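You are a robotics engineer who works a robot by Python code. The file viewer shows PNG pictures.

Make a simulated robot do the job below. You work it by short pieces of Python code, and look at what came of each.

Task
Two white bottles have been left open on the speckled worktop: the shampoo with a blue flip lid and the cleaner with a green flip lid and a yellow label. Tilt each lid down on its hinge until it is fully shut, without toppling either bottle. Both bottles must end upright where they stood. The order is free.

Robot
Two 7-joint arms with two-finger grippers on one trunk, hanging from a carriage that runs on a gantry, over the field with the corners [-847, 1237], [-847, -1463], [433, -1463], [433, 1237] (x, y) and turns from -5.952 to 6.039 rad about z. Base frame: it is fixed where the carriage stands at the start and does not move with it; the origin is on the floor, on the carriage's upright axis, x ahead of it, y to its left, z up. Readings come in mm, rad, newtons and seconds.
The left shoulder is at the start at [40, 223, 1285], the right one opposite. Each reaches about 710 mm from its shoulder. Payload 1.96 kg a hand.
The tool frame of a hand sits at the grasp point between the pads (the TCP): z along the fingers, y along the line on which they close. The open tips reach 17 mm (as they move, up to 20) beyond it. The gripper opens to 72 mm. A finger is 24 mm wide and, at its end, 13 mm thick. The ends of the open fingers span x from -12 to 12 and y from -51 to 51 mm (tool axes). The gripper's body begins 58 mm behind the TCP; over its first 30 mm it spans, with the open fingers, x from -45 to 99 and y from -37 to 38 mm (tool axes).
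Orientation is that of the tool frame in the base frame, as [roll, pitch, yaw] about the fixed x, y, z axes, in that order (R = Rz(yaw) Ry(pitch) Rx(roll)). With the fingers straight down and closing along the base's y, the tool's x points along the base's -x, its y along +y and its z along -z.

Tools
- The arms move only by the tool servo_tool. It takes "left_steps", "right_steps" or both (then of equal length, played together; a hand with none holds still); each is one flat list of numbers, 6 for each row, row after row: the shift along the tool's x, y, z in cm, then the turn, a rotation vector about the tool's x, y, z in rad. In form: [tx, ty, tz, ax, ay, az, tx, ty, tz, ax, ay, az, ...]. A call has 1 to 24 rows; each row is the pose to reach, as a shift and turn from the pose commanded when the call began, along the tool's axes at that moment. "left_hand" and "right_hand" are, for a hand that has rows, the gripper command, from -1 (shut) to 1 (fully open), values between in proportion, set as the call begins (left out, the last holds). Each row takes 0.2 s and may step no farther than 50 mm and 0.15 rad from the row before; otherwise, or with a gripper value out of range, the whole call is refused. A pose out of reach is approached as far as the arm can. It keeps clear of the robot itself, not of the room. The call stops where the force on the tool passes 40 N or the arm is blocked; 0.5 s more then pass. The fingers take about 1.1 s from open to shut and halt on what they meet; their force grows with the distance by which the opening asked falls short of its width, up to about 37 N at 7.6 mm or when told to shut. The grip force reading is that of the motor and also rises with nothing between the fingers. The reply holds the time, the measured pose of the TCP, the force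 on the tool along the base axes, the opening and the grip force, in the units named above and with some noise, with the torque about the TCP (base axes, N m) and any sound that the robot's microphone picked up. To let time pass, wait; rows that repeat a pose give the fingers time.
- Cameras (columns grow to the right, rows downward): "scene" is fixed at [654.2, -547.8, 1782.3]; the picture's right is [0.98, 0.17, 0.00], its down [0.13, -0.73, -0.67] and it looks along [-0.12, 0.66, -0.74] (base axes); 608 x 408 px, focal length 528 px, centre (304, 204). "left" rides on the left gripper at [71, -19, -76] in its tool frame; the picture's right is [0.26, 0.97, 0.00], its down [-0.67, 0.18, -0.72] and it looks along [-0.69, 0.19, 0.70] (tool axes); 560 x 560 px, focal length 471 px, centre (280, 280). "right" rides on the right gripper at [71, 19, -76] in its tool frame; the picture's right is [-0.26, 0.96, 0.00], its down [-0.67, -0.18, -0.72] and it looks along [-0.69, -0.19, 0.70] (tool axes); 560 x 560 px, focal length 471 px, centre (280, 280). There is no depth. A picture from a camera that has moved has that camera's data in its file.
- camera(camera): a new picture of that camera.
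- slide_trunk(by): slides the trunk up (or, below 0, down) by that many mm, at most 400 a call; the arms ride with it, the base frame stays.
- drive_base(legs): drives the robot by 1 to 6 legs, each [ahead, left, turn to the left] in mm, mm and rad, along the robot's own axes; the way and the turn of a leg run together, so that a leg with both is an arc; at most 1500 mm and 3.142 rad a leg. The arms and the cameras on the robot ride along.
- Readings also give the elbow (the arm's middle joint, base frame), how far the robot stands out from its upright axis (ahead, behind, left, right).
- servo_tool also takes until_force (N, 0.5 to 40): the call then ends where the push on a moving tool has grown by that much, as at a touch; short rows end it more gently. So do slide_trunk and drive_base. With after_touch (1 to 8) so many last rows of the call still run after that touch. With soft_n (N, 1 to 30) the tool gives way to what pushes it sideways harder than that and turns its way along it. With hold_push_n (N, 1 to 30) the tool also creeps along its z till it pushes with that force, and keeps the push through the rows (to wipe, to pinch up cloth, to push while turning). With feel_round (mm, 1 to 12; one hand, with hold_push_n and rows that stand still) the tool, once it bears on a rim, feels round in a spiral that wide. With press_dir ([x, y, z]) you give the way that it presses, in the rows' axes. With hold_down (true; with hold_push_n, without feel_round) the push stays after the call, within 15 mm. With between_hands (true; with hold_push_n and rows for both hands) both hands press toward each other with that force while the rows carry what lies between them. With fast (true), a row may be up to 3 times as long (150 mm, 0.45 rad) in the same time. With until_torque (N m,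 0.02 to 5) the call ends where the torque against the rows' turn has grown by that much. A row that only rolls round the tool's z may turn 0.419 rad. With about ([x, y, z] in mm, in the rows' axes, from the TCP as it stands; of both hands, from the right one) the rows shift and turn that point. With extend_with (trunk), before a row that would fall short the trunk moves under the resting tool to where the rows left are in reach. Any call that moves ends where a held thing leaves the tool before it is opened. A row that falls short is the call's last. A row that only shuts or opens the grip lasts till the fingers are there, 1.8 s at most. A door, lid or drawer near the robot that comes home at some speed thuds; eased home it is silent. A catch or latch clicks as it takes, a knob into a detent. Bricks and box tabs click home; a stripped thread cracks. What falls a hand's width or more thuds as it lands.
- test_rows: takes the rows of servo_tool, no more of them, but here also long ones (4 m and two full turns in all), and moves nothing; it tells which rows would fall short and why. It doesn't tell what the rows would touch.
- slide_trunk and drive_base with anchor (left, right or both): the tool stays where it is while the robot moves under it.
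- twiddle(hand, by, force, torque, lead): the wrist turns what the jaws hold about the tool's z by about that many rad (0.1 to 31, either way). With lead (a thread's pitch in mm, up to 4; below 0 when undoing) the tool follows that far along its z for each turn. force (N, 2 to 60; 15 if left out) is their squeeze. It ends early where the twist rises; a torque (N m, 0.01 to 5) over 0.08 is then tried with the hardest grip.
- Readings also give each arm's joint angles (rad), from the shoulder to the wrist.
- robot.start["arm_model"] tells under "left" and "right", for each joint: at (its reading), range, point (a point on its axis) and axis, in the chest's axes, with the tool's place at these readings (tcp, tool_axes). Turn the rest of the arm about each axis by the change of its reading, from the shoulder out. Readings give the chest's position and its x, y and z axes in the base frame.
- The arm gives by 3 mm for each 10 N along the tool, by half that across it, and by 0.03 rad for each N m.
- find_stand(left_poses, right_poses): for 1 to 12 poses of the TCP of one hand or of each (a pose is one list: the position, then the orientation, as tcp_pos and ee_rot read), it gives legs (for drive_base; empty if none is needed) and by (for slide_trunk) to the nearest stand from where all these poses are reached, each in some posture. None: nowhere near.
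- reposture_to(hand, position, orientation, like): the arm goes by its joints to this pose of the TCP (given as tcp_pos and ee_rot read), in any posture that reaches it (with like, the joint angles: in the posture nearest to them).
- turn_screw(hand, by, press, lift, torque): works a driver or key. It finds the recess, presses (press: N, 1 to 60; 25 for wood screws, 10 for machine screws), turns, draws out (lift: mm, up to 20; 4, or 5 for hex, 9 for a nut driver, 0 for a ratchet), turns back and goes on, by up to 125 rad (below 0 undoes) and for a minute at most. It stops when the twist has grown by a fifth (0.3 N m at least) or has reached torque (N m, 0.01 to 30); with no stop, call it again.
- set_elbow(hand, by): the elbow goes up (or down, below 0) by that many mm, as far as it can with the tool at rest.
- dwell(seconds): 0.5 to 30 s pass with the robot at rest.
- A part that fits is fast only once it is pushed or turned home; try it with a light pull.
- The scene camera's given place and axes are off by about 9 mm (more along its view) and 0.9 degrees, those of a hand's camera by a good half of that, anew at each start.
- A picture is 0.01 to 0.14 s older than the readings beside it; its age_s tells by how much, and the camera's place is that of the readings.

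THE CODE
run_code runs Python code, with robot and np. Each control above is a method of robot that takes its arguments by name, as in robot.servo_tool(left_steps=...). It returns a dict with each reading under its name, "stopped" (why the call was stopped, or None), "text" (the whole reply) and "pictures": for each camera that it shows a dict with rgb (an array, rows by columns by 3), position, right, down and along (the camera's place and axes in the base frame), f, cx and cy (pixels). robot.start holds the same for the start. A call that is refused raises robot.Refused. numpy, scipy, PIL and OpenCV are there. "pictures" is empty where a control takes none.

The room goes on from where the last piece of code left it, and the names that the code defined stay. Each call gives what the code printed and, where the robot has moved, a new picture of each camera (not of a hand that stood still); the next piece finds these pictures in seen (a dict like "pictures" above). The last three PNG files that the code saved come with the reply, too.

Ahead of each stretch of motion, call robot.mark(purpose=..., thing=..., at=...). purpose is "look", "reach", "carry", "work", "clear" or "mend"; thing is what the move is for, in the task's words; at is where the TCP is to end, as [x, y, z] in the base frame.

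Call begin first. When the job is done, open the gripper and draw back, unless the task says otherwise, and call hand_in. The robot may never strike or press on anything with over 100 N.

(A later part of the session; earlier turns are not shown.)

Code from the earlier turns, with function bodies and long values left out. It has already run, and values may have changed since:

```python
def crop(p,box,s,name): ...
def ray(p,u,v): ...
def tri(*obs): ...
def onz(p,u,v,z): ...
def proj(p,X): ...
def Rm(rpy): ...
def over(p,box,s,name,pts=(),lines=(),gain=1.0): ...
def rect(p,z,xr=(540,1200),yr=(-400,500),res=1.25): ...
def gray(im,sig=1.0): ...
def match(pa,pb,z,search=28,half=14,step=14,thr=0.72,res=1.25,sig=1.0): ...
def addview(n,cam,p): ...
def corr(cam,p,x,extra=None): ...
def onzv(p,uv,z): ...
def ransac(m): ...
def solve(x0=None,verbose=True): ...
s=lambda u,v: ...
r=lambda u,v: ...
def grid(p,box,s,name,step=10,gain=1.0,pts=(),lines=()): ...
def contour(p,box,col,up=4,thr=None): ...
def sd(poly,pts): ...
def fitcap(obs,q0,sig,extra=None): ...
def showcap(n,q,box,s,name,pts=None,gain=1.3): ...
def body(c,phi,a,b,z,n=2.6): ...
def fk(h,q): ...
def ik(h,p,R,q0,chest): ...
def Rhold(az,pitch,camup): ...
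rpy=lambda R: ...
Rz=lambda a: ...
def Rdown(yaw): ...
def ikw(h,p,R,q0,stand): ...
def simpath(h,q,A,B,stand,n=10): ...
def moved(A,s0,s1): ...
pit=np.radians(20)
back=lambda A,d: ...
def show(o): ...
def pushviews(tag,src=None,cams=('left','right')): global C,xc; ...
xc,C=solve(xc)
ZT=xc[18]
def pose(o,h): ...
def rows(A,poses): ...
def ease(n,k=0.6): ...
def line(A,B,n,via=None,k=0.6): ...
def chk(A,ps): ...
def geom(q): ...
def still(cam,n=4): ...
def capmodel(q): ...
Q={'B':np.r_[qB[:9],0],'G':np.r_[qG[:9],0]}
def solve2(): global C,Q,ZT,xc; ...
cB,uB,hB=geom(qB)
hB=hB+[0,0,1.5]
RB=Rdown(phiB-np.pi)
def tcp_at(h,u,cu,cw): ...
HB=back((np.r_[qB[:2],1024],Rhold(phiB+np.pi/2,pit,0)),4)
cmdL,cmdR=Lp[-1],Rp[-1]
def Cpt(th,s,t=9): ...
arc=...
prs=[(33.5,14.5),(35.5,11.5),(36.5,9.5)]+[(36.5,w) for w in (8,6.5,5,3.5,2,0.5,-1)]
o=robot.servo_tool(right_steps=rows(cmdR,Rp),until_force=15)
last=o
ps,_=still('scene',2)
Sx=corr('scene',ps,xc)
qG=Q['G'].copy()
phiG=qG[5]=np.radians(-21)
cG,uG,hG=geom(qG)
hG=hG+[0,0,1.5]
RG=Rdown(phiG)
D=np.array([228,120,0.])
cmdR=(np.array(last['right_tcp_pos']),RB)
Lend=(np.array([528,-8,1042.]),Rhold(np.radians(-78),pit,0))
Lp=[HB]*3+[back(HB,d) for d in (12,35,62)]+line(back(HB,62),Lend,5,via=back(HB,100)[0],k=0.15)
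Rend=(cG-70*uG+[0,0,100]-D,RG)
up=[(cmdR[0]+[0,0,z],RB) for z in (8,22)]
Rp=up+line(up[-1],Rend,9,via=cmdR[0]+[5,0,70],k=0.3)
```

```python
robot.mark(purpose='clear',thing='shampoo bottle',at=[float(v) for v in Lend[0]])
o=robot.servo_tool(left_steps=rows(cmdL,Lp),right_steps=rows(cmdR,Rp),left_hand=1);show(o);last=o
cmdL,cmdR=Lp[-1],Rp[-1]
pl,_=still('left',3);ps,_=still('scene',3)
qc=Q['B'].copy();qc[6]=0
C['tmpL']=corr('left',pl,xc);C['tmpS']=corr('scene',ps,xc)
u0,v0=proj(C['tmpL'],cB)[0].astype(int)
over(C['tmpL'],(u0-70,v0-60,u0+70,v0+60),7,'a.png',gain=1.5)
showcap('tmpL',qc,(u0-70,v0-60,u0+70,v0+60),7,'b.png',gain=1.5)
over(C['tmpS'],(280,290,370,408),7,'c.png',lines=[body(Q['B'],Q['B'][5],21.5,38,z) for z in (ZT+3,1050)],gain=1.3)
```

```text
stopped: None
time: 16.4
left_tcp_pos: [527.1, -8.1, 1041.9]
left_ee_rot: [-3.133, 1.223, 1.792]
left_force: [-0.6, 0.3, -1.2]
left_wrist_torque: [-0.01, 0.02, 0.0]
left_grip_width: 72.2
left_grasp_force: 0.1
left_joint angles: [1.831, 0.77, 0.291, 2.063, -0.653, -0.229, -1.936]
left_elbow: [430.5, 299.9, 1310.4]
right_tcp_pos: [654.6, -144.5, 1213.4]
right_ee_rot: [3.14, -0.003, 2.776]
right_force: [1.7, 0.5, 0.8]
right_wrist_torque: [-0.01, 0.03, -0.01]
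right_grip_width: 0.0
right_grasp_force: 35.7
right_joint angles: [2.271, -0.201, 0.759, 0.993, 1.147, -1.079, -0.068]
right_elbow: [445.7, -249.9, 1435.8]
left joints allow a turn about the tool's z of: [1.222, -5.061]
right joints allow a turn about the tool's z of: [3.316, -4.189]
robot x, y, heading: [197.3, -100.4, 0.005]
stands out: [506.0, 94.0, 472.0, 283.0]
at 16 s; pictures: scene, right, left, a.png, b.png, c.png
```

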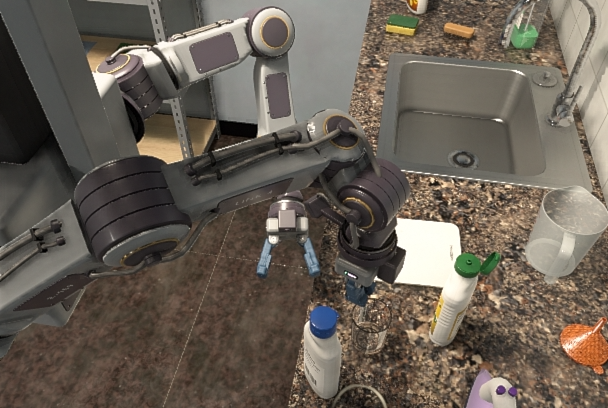

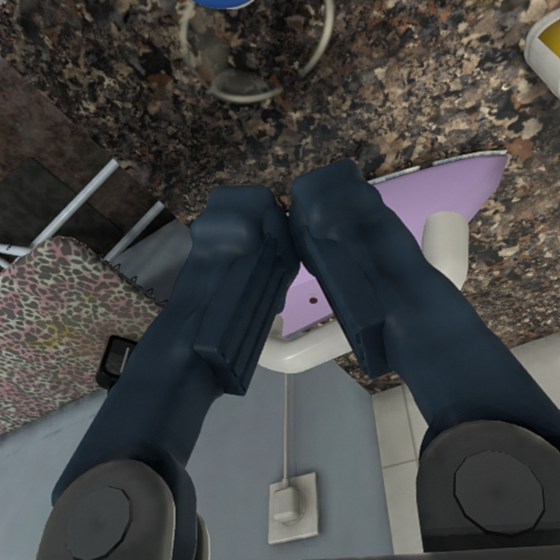

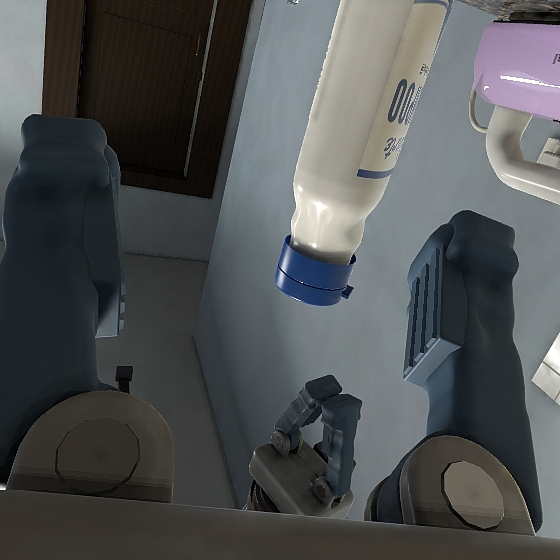

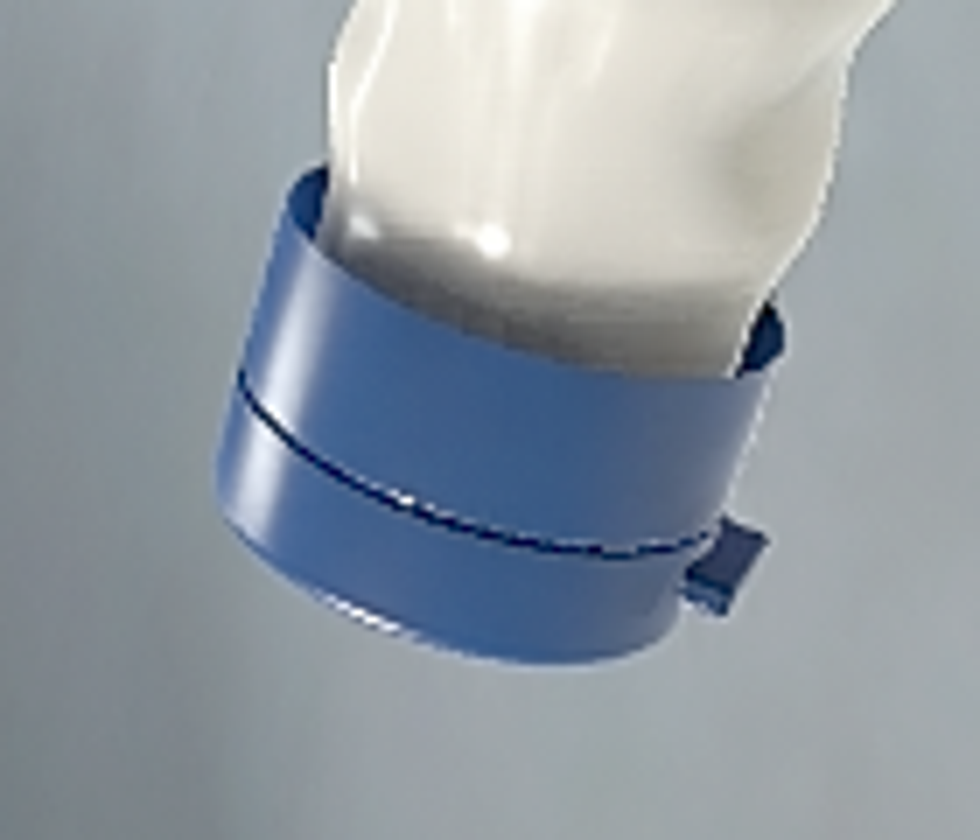

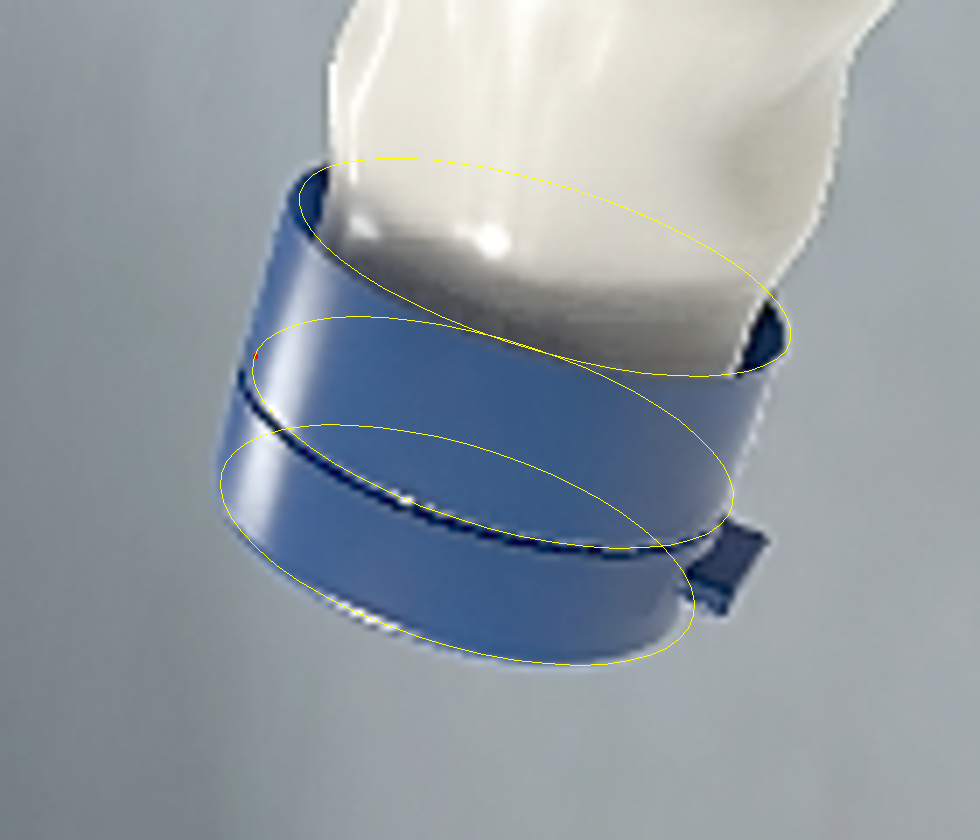

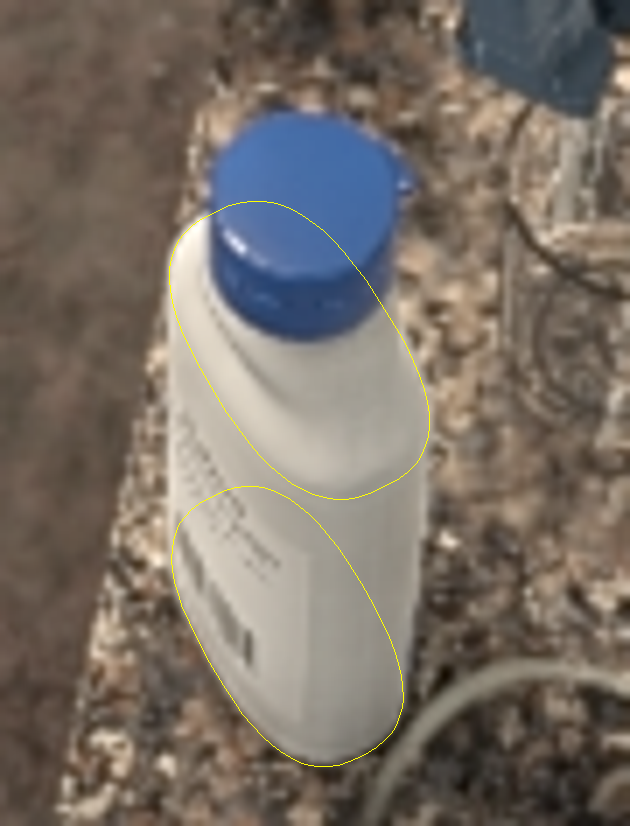

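```python
robot.mark(purpose='reach',thing='cleaner bottle',at=[float(v) for v in Rend[0]+D])
o=robot.drive_base(legs=[[228,119,0]]);show(o);last=o
pl,_=still('left',3);pr,_=still('right',3)
C['tmpL']=corr('left',pl,xc);C['tmpR']=corr('right',pr,xc)
for n,f in (('tmpL','a.png'),('tmpR','b.png')):
    u0,v0=proj(C[n],cG+[10,0,15])[0].astype(int);print(n,u0,v0)
    showcap(n,Q['G'],(u0-100,v0-90,u0+100,v0+90),5,f,gain=1.5)
```

```text
stopped: None
time: 18.4
left_tcp_pos: [752.1, 110.0, 1042.3]
left_ee_rot: [-3.133, 1.223, 1.79]
left_force: [-0.3, -0.2, 0.8]
left_wrist_torque: [-0.02, 0.01, -0.01]
left_grip_width: 72.2
left_grasp_force: 0.0
left_joint angles: [1.831, 0.768, 0.293, 2.063, -0.651, -0.227, -1.934]
left_elbow: [655.4, 416.9, 1312.9]
right_tcp_pos: [880.8, -26.7, 1213.7]
right_ee_rot: [3.14, -0.004, 2.778]
right_force: [-0.2, -0.4, 0.6]
right_wrist_torque: [-0.02, -0.03, -0.01]
right_grip_width: 0.0
right_grasp_force: 35.2
right_joint angles: [2.272, -0.201, 0.759, 0.993, 1.147, -1.08, -0.068]
right_elbow: [669.5, -135.1, 1432.3]
robot x, y, heading: [423.5, 20.7, 0.005]
stands out: [506.0, 94.0, 472.0, 283.0]
tmpL 307 329
tmpR 254 -130
at 18 s; pictures: scene, right, left, a.png, b.png
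```

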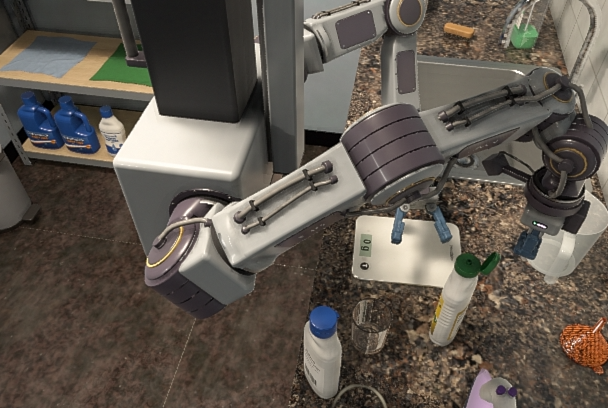

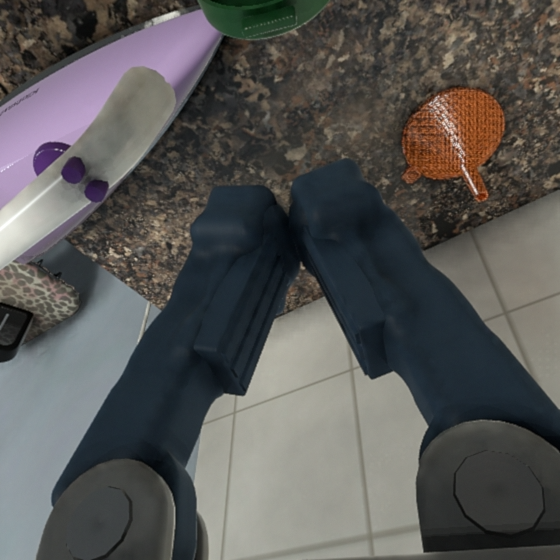

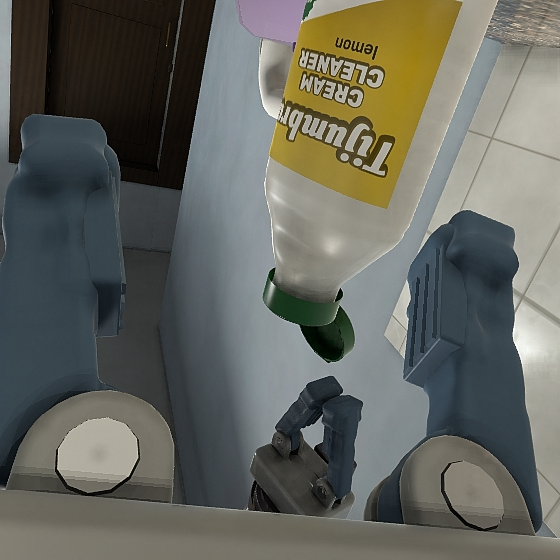

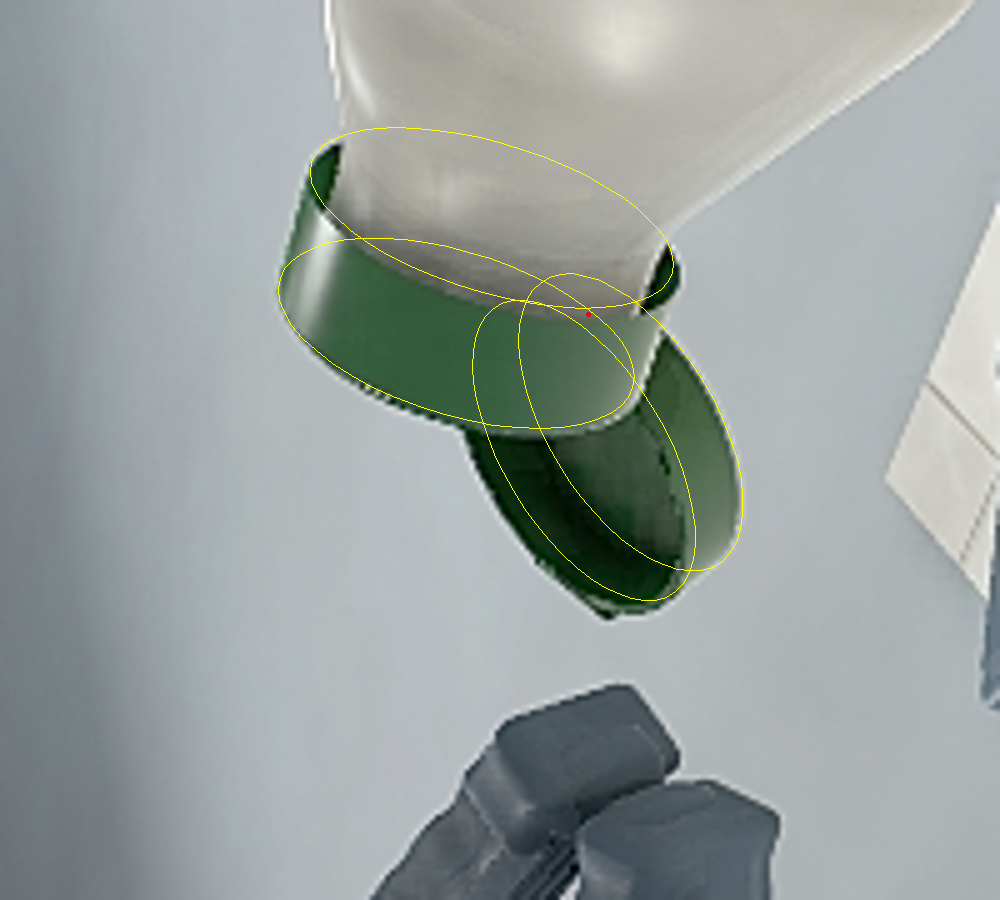

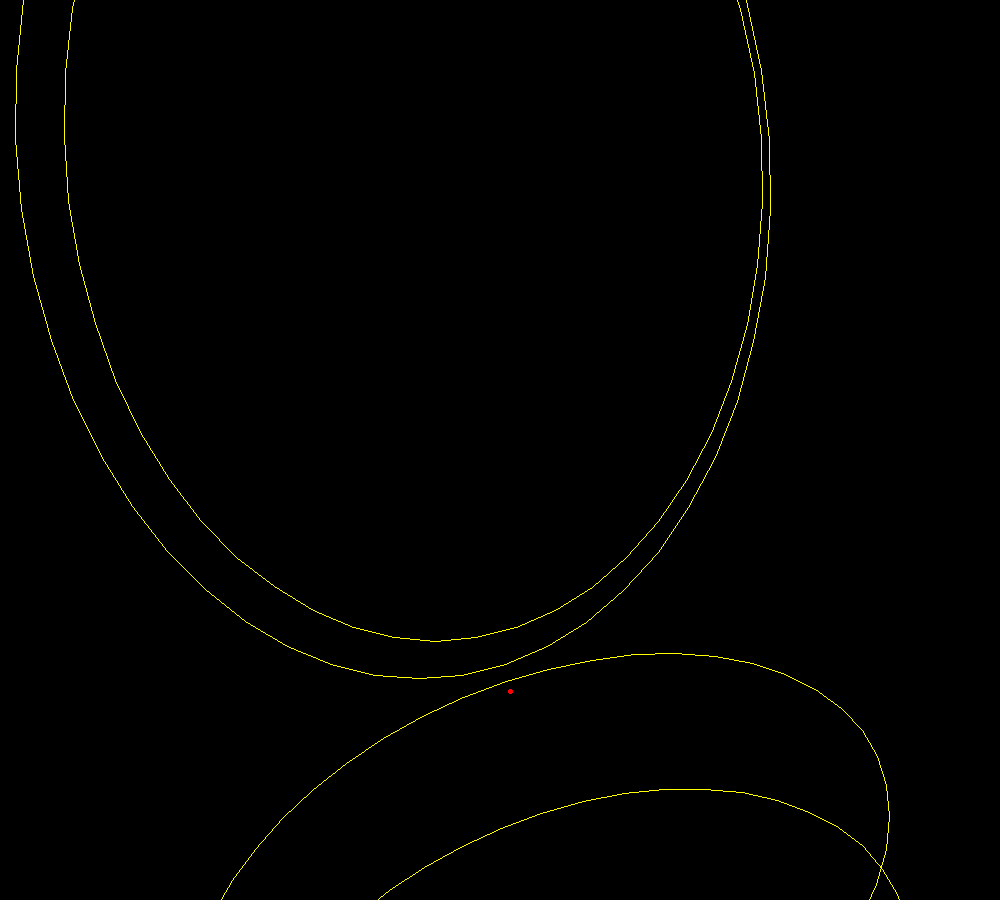

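```python
dsp=np.array([225.7,118.0,0])
cmdL=(Lend[0]+dsp,Lend[1]);cmdR=(Rend[0]+dsp,Rend[1]);print(cmdL[0],cmdR[0])
cG=cG+[0,0.5,0];hG=hG+[0,0.5,0]
HG=back((np.r_[cG[:2],1035],Rhold(phiG-np.pi/2,pit,0)),4)
azs=np.radians([-79.5,-83,-88,-94,-100,-105,-108.5,-110.5,-111,-111,-111])
P0=cmdL[0];P3=HG[0];P2=back(HG,105)[0];P1=P0+[60,-5,-3]
ts=ease(11,0.6)
Lp=[((1-t)**3*P0+3*t*(1-t)**2*P1+3*t*t*(1-t)*P2+t**3*P3,Rhold(a,pit,0)) for t,a in zip(ts,azs)]
from scipy.spatial.distance import cdist
outl=body(cG,phiG,23,39,1035)[:,:2]
fing=np.array([[x,y,z] for x in(-12,12) for y in(-52,-36,36,52) for z in np.arange(-58,20,4)])
hand=np.array([[0,y,z] for y in(-55,55) for z in np.arange(-230,-58,8)])
for p,R in Lp:
    F=(p+fing@R.T)[:,:2];Hh=(p+hand@R.T)[:,:2]
    print(p,'finger gap',cdist(F,outl).min().round(1),'jug gap',(np.linalg.norm(Hh-[1034,207],axis=1).min()-60).round(0))
Rs=(tcp_at(hG,uG,-33,27),RG);Rp=line(cmdR,Rs,11)
print(chk(cmdL,Lp),Rs[0])
print(robot.test_rows(left_steps=rows(cmdL,Lp+[HG]),right_steps=rows(cmdR,Rp+[(tcp_at(hG,uG,36,0),RG)]))['text'])
```

```text
[ 753.7  110.  1042. ] [ 883.13  -27.57 1214.24]
[ 762.64  109.25 1041.54] finger gap 60.1 jug gap 170.0
[ 775.39  108.02 1040.84] finger gap 54.1 jug gap 154.0
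[ 790.25  105.97 1039.94] finger gap 47.9 jug gap 132.0
[ 805.34  102.34 1038.92] finger gap 42.2 jug gap 106.0
[ 818.71   96.14 1037.88] finger gap 36.6 jug gap 78.0
[ 828.71   86.41 1036.91] finger gap 29.4 jug gap 52.0
[ 834.21   72.71 1036.1 ] finger gap 21.2 jug gap 32.0
[ 835.     55.46 1035.52] finger gap 14.2 jug gap 18.0
[ 831.87   36.26 1035.18] finger gap 11.9 jug gap 14.0
[ 826.58   17.85 1035.03] finger gap 12.8 jug gap 19.0
[ 821.52    3.75 1035.  ] finger gap 13.1 jug gap 26.0
(np.float64(19.5), 0.105) [ 880.59  -23.21 1161.74]
every row is in reach
at 18 s; pictures: scene
```

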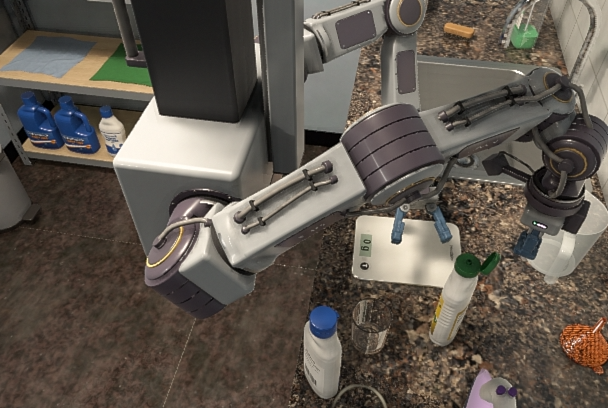

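```python
azs=np.radians([-79.5,-83,-87.5,-92.5,-97.5,-102,-105.5,-108,-109.8,-110.8,-111])
Lp=[(p,Rhold(a,pit,0)) for (p,_),a in zip(Lp,azs)]
print(min(cdist((p+fing@R.T)[:,:2],outl).min() for p,R in Lp))
robot.mark(purpose='reach',thing='cleaner bottle',at=[float(v) for v in HG[0]])
o=robot.servo_tool(left_steps=rows(cmdL,Lp),right_steps=rows(cmdR,Rp));show(o);last=o
cmdL,cmdR=Lp[-1],Rp[-1]
err=HG[1].T@(np.array(o['left_tcp_pos'])-HG[0]);print('left error in tool axes',err)
if not o['stopped'] and np.linalg.norm(o['left_force'])<2.5 and abs(err[1])<2.5:
    robot.mark(purpose='work',thing='cleaner bottle (hold it steady)',at=[float(v) for v in HG[0]])
    o=robot.servo_tool(left_steps=[0]*6,left_hand=39.5/36-1);show(o);last=o
```

```text
12.477755122109993
stopped: None
time: 21.1
left_tcp_pos: [820.6, 5.2, 1036.7]
left_ee_rot: [-3.127, 1.223, 1.224]
left_force: [0.4, 0.5, 0.1]
left_wrist_torque: [-0.02, -0.01, 0.05]
left_grip_width: 72.2
left_grasp_force: 0.1
left_joint angles: [1.522, 0.264, 0.674, 1.169, -0.66, -0.906, -1.569]
left_elbow: [719.0, 292.7, 1251.9]
right_tcp_pos: [878.5, -22.6, 1160.0]
right_ee_rot: [3.14, -0.004, 2.778]
right_force: [-0.5, 0.3, 0.9]
right_wrist_torque: [-0.01, 0.01, -0.02]
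right_grip_width: 0.0
right_grasp_force: 35.3
right_joint angles: [2.162, -0.136, 0.862, 1.101, 1.114, -0.871, 0.023]
right_elbow: [686.5, -147.3, 1417.2]
left joints allow a turn about the tool's z of: [1.92, -6.109]
right joints allow a turn about the tool's z of: [3.142, -4.014]
robot x, y, heading: [424.0, 21.0, 0.005]
stands out: [503.0, 94.0, 346.0, 280.0]
left error in tool axes [-1.25 -1.37 -1.54]
stopped: None
time: 22.6
left_tcp_pos: [820.5, 5.0, 1036.7]
left_ee_rot: [-3.129, 1.224, 1.217]
left_force: [-1.1, -0.3, 0.6]
left_mean force: [-0.07, -0.26, 0.31]
left_wrist_torque: [0.02, 0.02, 0.01]
left_grip_width: 45.2
left_grasp_force: 21.1
left_joint angles: [1.518, 0.26, 0.677, 1.161, -0.661, -0.92, -1.569]
left_elbow: [719.3, 290.7, 1250.9]
right_tcp_pos: [878.4, -22.6, 1160.0]
right_ee_rot: [3.14, -0.004, 2.778]
right_force: [0.6, 0.3, 0.2]
right_mean force: [-0.16, 0.27, -0.11]
right_wrist_torque: [0.0, -0.01, -0.01]
right_grip_width: 0.0
right_grasp_force: 34.9
right_joint angles: [2.162, -0.136, 0.862, 1.101, 1.114, -0.871, 0.023]
right_elbow: [686.5, -147.3, 1417.2]
left joints allow a turn about the tool's z of: [1.92, -6.109]
robot x, y, heading: [424.0, 21.0, 0.005]
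stands out: [504.0, 94.0, 345.0, 280.0]
at 23 s; pictures: scene, right, left
```

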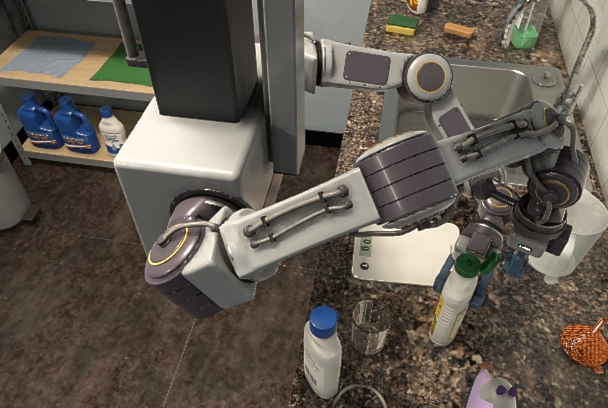

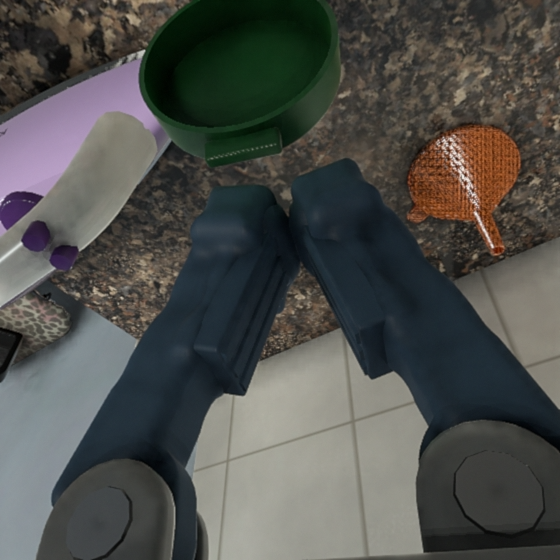

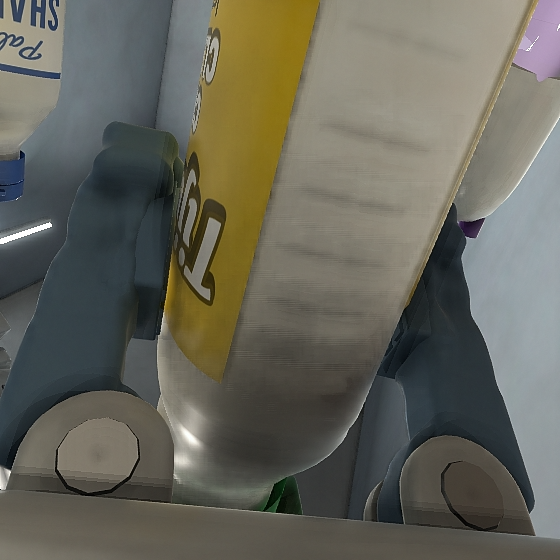

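```python
pr,_=still('right',3);C['tmpR']=corr('right',pr,xc)
q_=Q['G'].copy();q_[7]=9
showcap('tmpR',q_,(120,0,380,220),4,'a.png',gain=1.8)
Pm,Rm_=pose(last,'right')
for nm,uv,z in (('tab l',(207,161),1158.5),('tab r',(280,150),1158.5)):
    X=onz(C['tmpR'],*uv,z);print(nm,X,Rm_.T@(X-Pm))
```

```text
tab l [ 850.42  -19.72 1158.5 ] [27.17 -7.26  1.6 ]
tab r [ 856.09   -8.1  1158.5 ] [26.    5.61  1.61]
at 23 s; pictures: a.png
```

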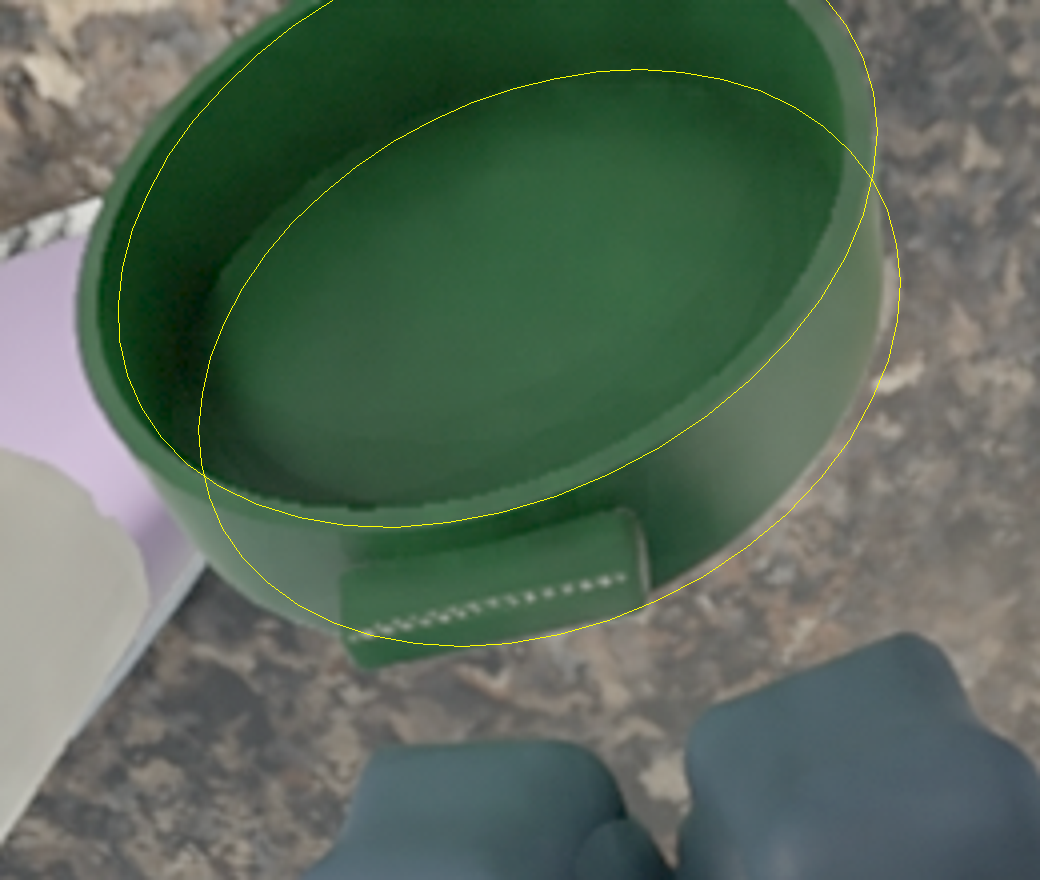

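```python
cmdR=(np.array(last['right_tcp_pos']),RG)
vG=np.cross([0,0,1.],uG);hG2=hG+0.8*(RG[:,1]*-1)
arc=[(-23,26.5),(-16,28.5),(-9,30.5)]+[Cpt(a,s_,7.5) for a,s_ in ((78,31.5),(66,31.5),(54,31.5),(43,32),(33,32.5),(24,33),(16,33.5))]
Rp=[(tcp_at(hG2,uG,a,b),RG) for a,b in arc]
robot.mark(purpose='work',thing='green flip lid of the cleaner',at=[float(v) for v in tcp_at(hG2,uG,35.5,7)])
o=robot.servo_tool(right_steps=rows(cmdR,Rp),until_force=6);show(o);last=o
cmdR=Rp[-1];print(cmdR[0])
if not o['stopped'] and np.linalg.norm(o['right_force'])<3 and np.linalg.norm(np.array(o['right_tcp_pos'])-cmdR[0])<4:
    prs=[(33,13),(34.8,10),(35.5,8)]+[(35.5,w) for w in (6.5,5,3.5,2,0.5,-1,-2.5,-4)]
    Rp=[(tcp_at(hG2,uG,a,b),RG) for a,b in prs]
    o=robot.servo_tool(right_steps=rows(cmdR,Rp),until_force=15);show(o);last=o
```

```text
stopped: None
time: 25.8
left_tcp_pos: [820.5, 5.0, 1036.7]
left_ee_rot: [-3.128, 1.223, 1.213]
left_force: [0.1, 0.4, 0.0]
left_wrist_torque: [0.04, 0.0, -0.02]
left_grip_width: 45.2
left_grasp_force: 21.3
left_joint angles: [1.518, 0.26, 0.677, 1.159, -0.661, -0.92, -1.569]
left_elbow: [719.3, 290.7, 1250.9]
right_tcp_pos: [821.4, -1.0, 1153.2]
right_ee_rot: [3.141, -0.002, 2.776]
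right_force: [1.1, 0.3, -0.3]
right_wrist_torque: [-0.01, -0.03, -0.02]
right_grip_width: 0.0
right_grasp_force: 35.2
right_joint angles: [2.19, -0.026, 1.075, 1.44, 1.141, -0.681, 0.255]
right_elbow: [682.4, -174.6, 1425.7]
right joints allow a turn about the tool's z of: [2.793, -3.84]
robot x, y, heading: [424.0, 21.0, 0.005]
stands out: [504.0, 94.0, 345.0, 283.0]
[ 821.36   -1.33 1151.18]
stopped: stopped in row 10 (right hand): the force on the tool changed by as much as was asked; the commanded pose now lies on the row's line, as far along as the tool got
time: 28.3
left_tcp_pos: [820.5, 5.0, 1036.7]
left_ee_rot: [-3.127, 1.225, 1.217]
left_force: [0.6, 0.8, 0.1]
left_wrist_torque: [-0.04, -0.04, -0.03]
left_grip_width: 45.2
left_grasp_force: 21.6
left_joint angles: [1.52, 0.26, 0.677, 1.161, -0.661, -0.92, -1.567]
left_elbow: [719.3, 290.7, 1250.9]
right_tcp_pos: [815.8, 0.1, 1141.6]
right_ee_rot: [3.141, -0.004, 2.776]
right_force: [0.0, -0.8, 1.1]
right_wrist_torque: [0.03, 0.0, 0.0]
right_grip_width: 0.0
right_grasp_force: 35.5
right_joint angles: [2.171, -0.021, 1.082, 1.471, 1.129, -0.648, 0.286]
right_elbow: [686.8, -176.5, 1421.2]
right joints allow a turn about the tool's z of: [2.793, -3.84]
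robot x, y, heading: [424.0, 21.0, 0.005]
stands out: [504.0, 94.0, 346.0, 283.0]
heard: click
stopped in row 10 (right hand): the force on the tool changed by as much as was asked; the commanded pose now lies on the row's line, as far along as the tool got
at 28 s; pictures: scene, right
```

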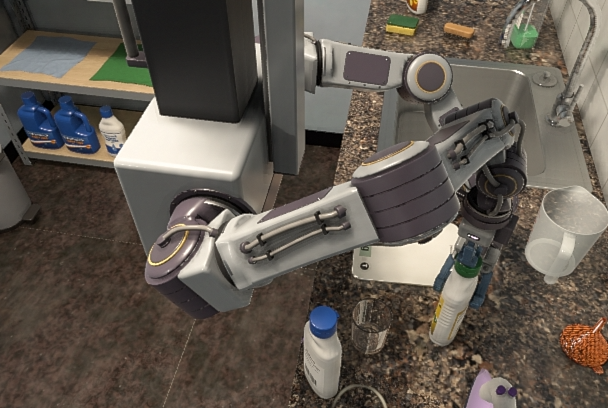

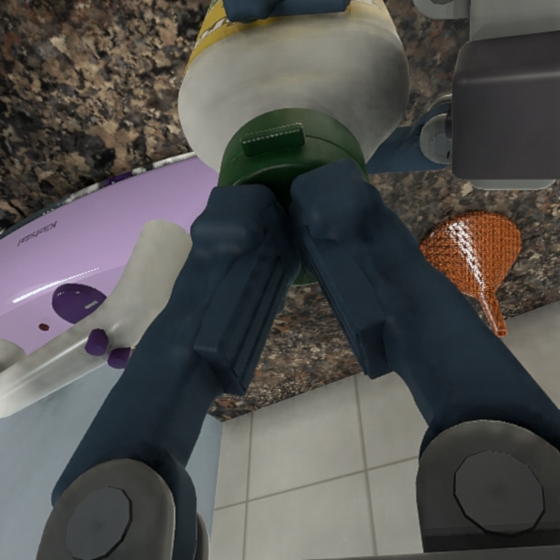

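```python
cmdR=(np.array(last['right_tcp_pos']),RG)
P0=HG[0];P1=back(HG,110)[0];P3=np.array([760,160,1070.]);P2=np.array([815,130,1045.])
azs=np.radians([-110.8,-109.5,-107,-103.5,-99,-94,-89.5,-86,-84])
Lp=[HG]*3+[((1-t)**3*P0+3*t*(1-t)**2*P1+3*t*t*(1-t)*P2+t**3*P3,Rhold(a,pit,0)) for t,a in zip(ease(9,0.6),azs)]
for p,R in Lp[3:]:
    print(p,cdist((p+fing@R.T)[:,:2],outl).min().round(1),(np.linalg.norm((p+hand@R.T)[:,:2]-[1034,207],axis=1).min()-60).round(0))
up=[(cmdR[0]+[0,0,z],RG) for z in (8,22)]
Rp=up+line(up[-1],(np.array([760,-70,1290.]),Rdown(-0.15)),10,via=cmdR[0]+[0,0,100],k=0.4)
t=robot.test_rows(left_steps=rows(cmdL,Lp),right_steps=rows(cmdR,Rp))['text'];print(t,chk(cmdL,Lp),chk(cmdR,Rp))
if 'every row is in reach' in t and min(cdist((p+fing@R.T)[:,:2],outl).min() for p,R in Lp)>10:
    robot.mark(purpose='clear',thing='cleaner bottle',at=[float(v) for v in P3])
    o=robot.servo_tool(left_steps=rows(cmdL,Lp),right_steps=rows(cmdR,Rp),left_hand=1);show(o);last=o
    cmdL,cmdR=Lp[-1],Rp[-1]
    pl,_=still('left',3);ps,_=still('scene',3)
    C['tmpL']=corr('left',pl,xc);C['tmpS']=corr('scene',ps,xc)
    u0,v0=proj(C['tmpL'],cG)[0].astype(int)
    over(C['tmpL'],(u0-60,v0-50,u0+60,v0+50),8,'a.png',gain=1.7)
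    box=(280,170,608,408)
    over(C['S0'],box,3,'b.png');over(C['tmpS'],box,3,'c.png')
```

```text
[ 828.14   22.81 1035.13] 12.5 18.0
[ 834.38   48.42 1035.84] 13.7 20.0
[ 836.15   75.   1037.62] 25.2 36.0
[ 831.21   98.83 1040.89] 42.3 57.0
[ 819.66  118.31 1045.75] 58.3 83.0
[ 803.56  133.55 1051.97] 72.6 110.0
[ 786.08  145.33 1058.85] 86.3 133.0
[ 770.59  154.21 1065.31] 98.5 153.0
[ 760.  160. 1070.] 106.7 166.0
every row is in reach (np.float64(26.7), 0.087) (np.float64(19.2), 0.026)
stopped: None
time: 31.3
left_tcp_pos: [760.8, 160.7, 1070.2]
left_ee_rot: [-3.12, 1.22, 1.695]
left_force: [0.2, 0.2, -1.2]
left_wrist_torque: [-0.02, -0.01, -0.02]
left_grip_width: 71.5
left_grasp_force: 0.1
left_joint angles: [2.047, 0.827, 0.12, 1.991, -0.663, -0.527, -1.855]
left_elbow: [635.6, 428.3, 1345.7]
right_tcp_pos: [760.2, -69.2, 1292.0]
right_ee_rot: [3.132, -0.002, 2.988]
right_force: [-1.5, -0.3, 0.3]
right_wrist_torque: [0.03, 0.02, 0.0]
right_grip_width: 0.0
right_grasp_force: 35.6
right_joint angles: [2.663, 0.211, 1.066, 1.695, 1.229, -1.026, -0.03]
right_elbow: [597.0, -236.7, 1515.0]
left joints allow a turn about the tool's z of: [1.222, -5.061]
right joints allow a turn about the tool's z of: [3.142, -3.316]
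robot x, y, heading: [424.0, 21.0, 0.005]
stands out: [390.0, 94.0, 485.0, 317.0]
at 31 s; pictures: scene, right, left, a.png, b.png, c.png
```

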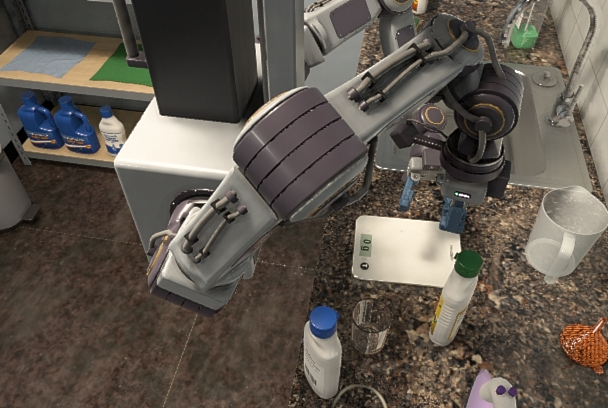

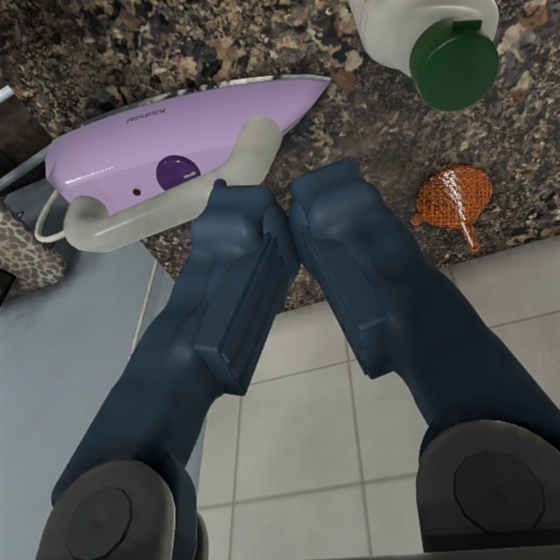

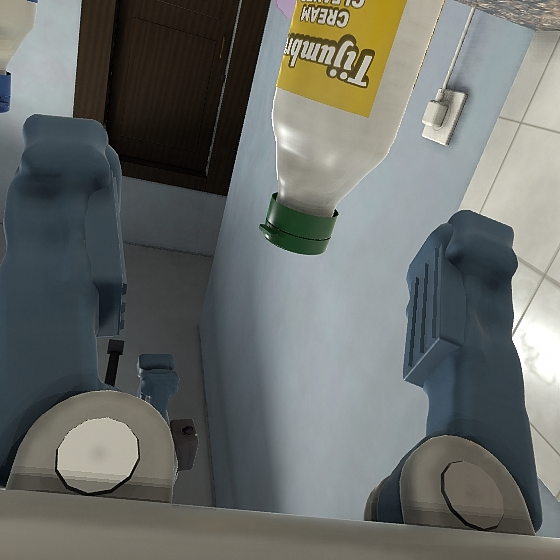

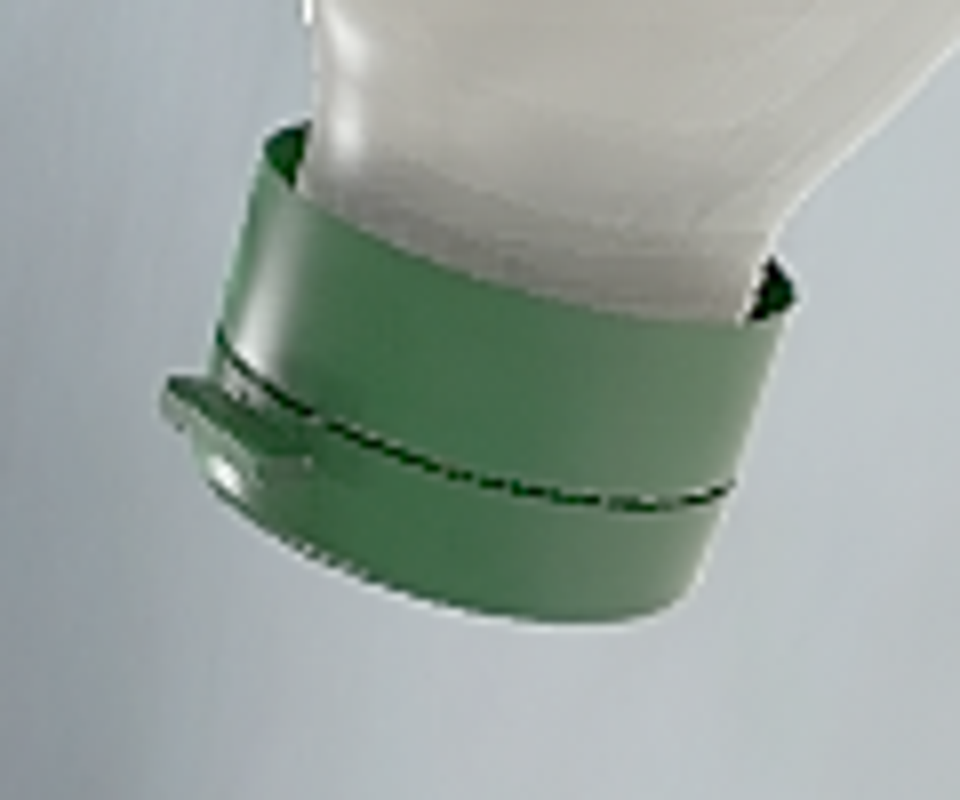

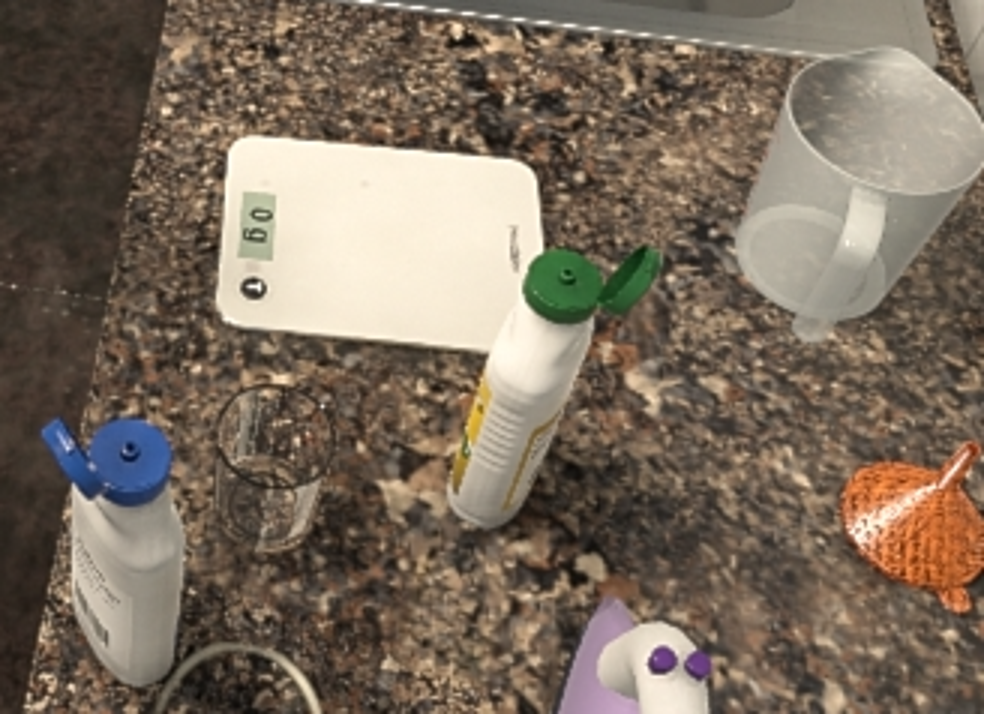

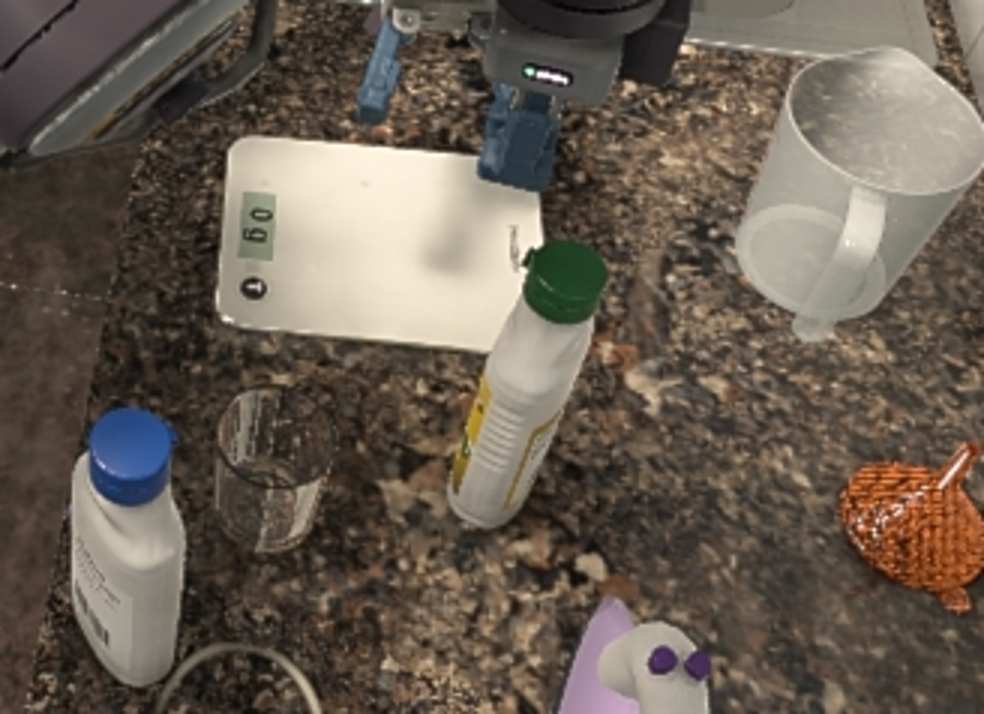

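```python
robot.mark(purpose='clear',thing='cleaner bottle',at=[float(v) for v in cmdR[0]])
o=robot.servo_tool(right_steps=[0]*6,right_hand=1);show(o)
```

```text
stopped: None
time: 32.6
left_tcp_pos: [760.6, 160.5, 1069.7]
left_ee_rot: [-3.118, 1.218, 1.697]
left_force: [-0.4, 0.4, 0.6]
left_mean force: [0.04, -0.17, -0.02]
left_wrist_torque: [-0.03, 0.0, 0.02]
left_grip_width: 71.5
left_grasp_force: 0.0
left_joint angles: [2.046, 0.827, 0.122, 1.991, -0.663, -0.527, -1.855]
left_elbow: [634.2, 429.5, 1344.9]
right_tcp_pos: [760.1, -69.2, 1292.0]
right_ee_rot: [3.135, -0.001, 2.991]
right_force: [0.2, 0.7, -0.3]
right_mean force: [0.06, 0.02, -0.36]
right_wrist_torque: [-0.05, 0.01, 0.01]
right_grip_width: 72.1
right_grasp_force: 0.0
right_joint angles: [2.665, 0.211, 1.065, 1.695, 1.229, -1.026, -0.033]
right_elbow: [594.3, -237.8, 1511.3]
right joints allow a turn about the tool's z of: [3.142, -3.316]
robot x, y, heading: [424.0, 21.0, 0.005]
stands out: [390.0, 94.0, 485.0, 317.0]
at 33 s; pictures: scene, right
```

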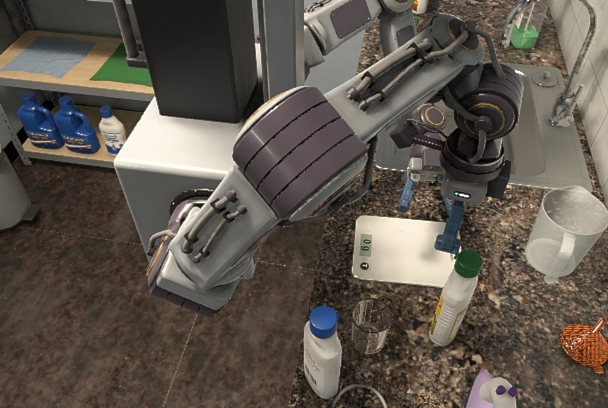

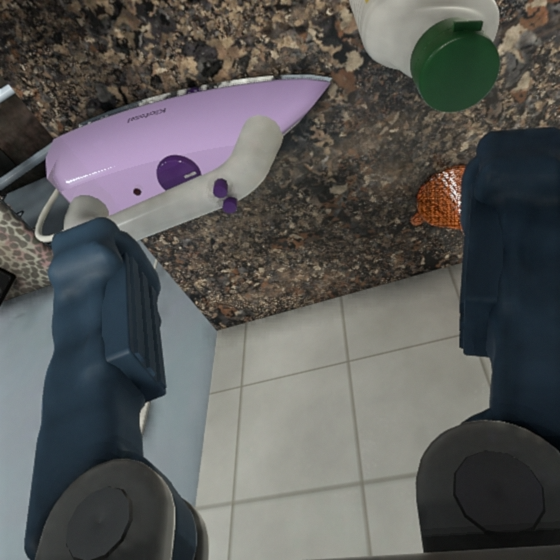

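Request:
hand_in()

```text
Handed in.
```

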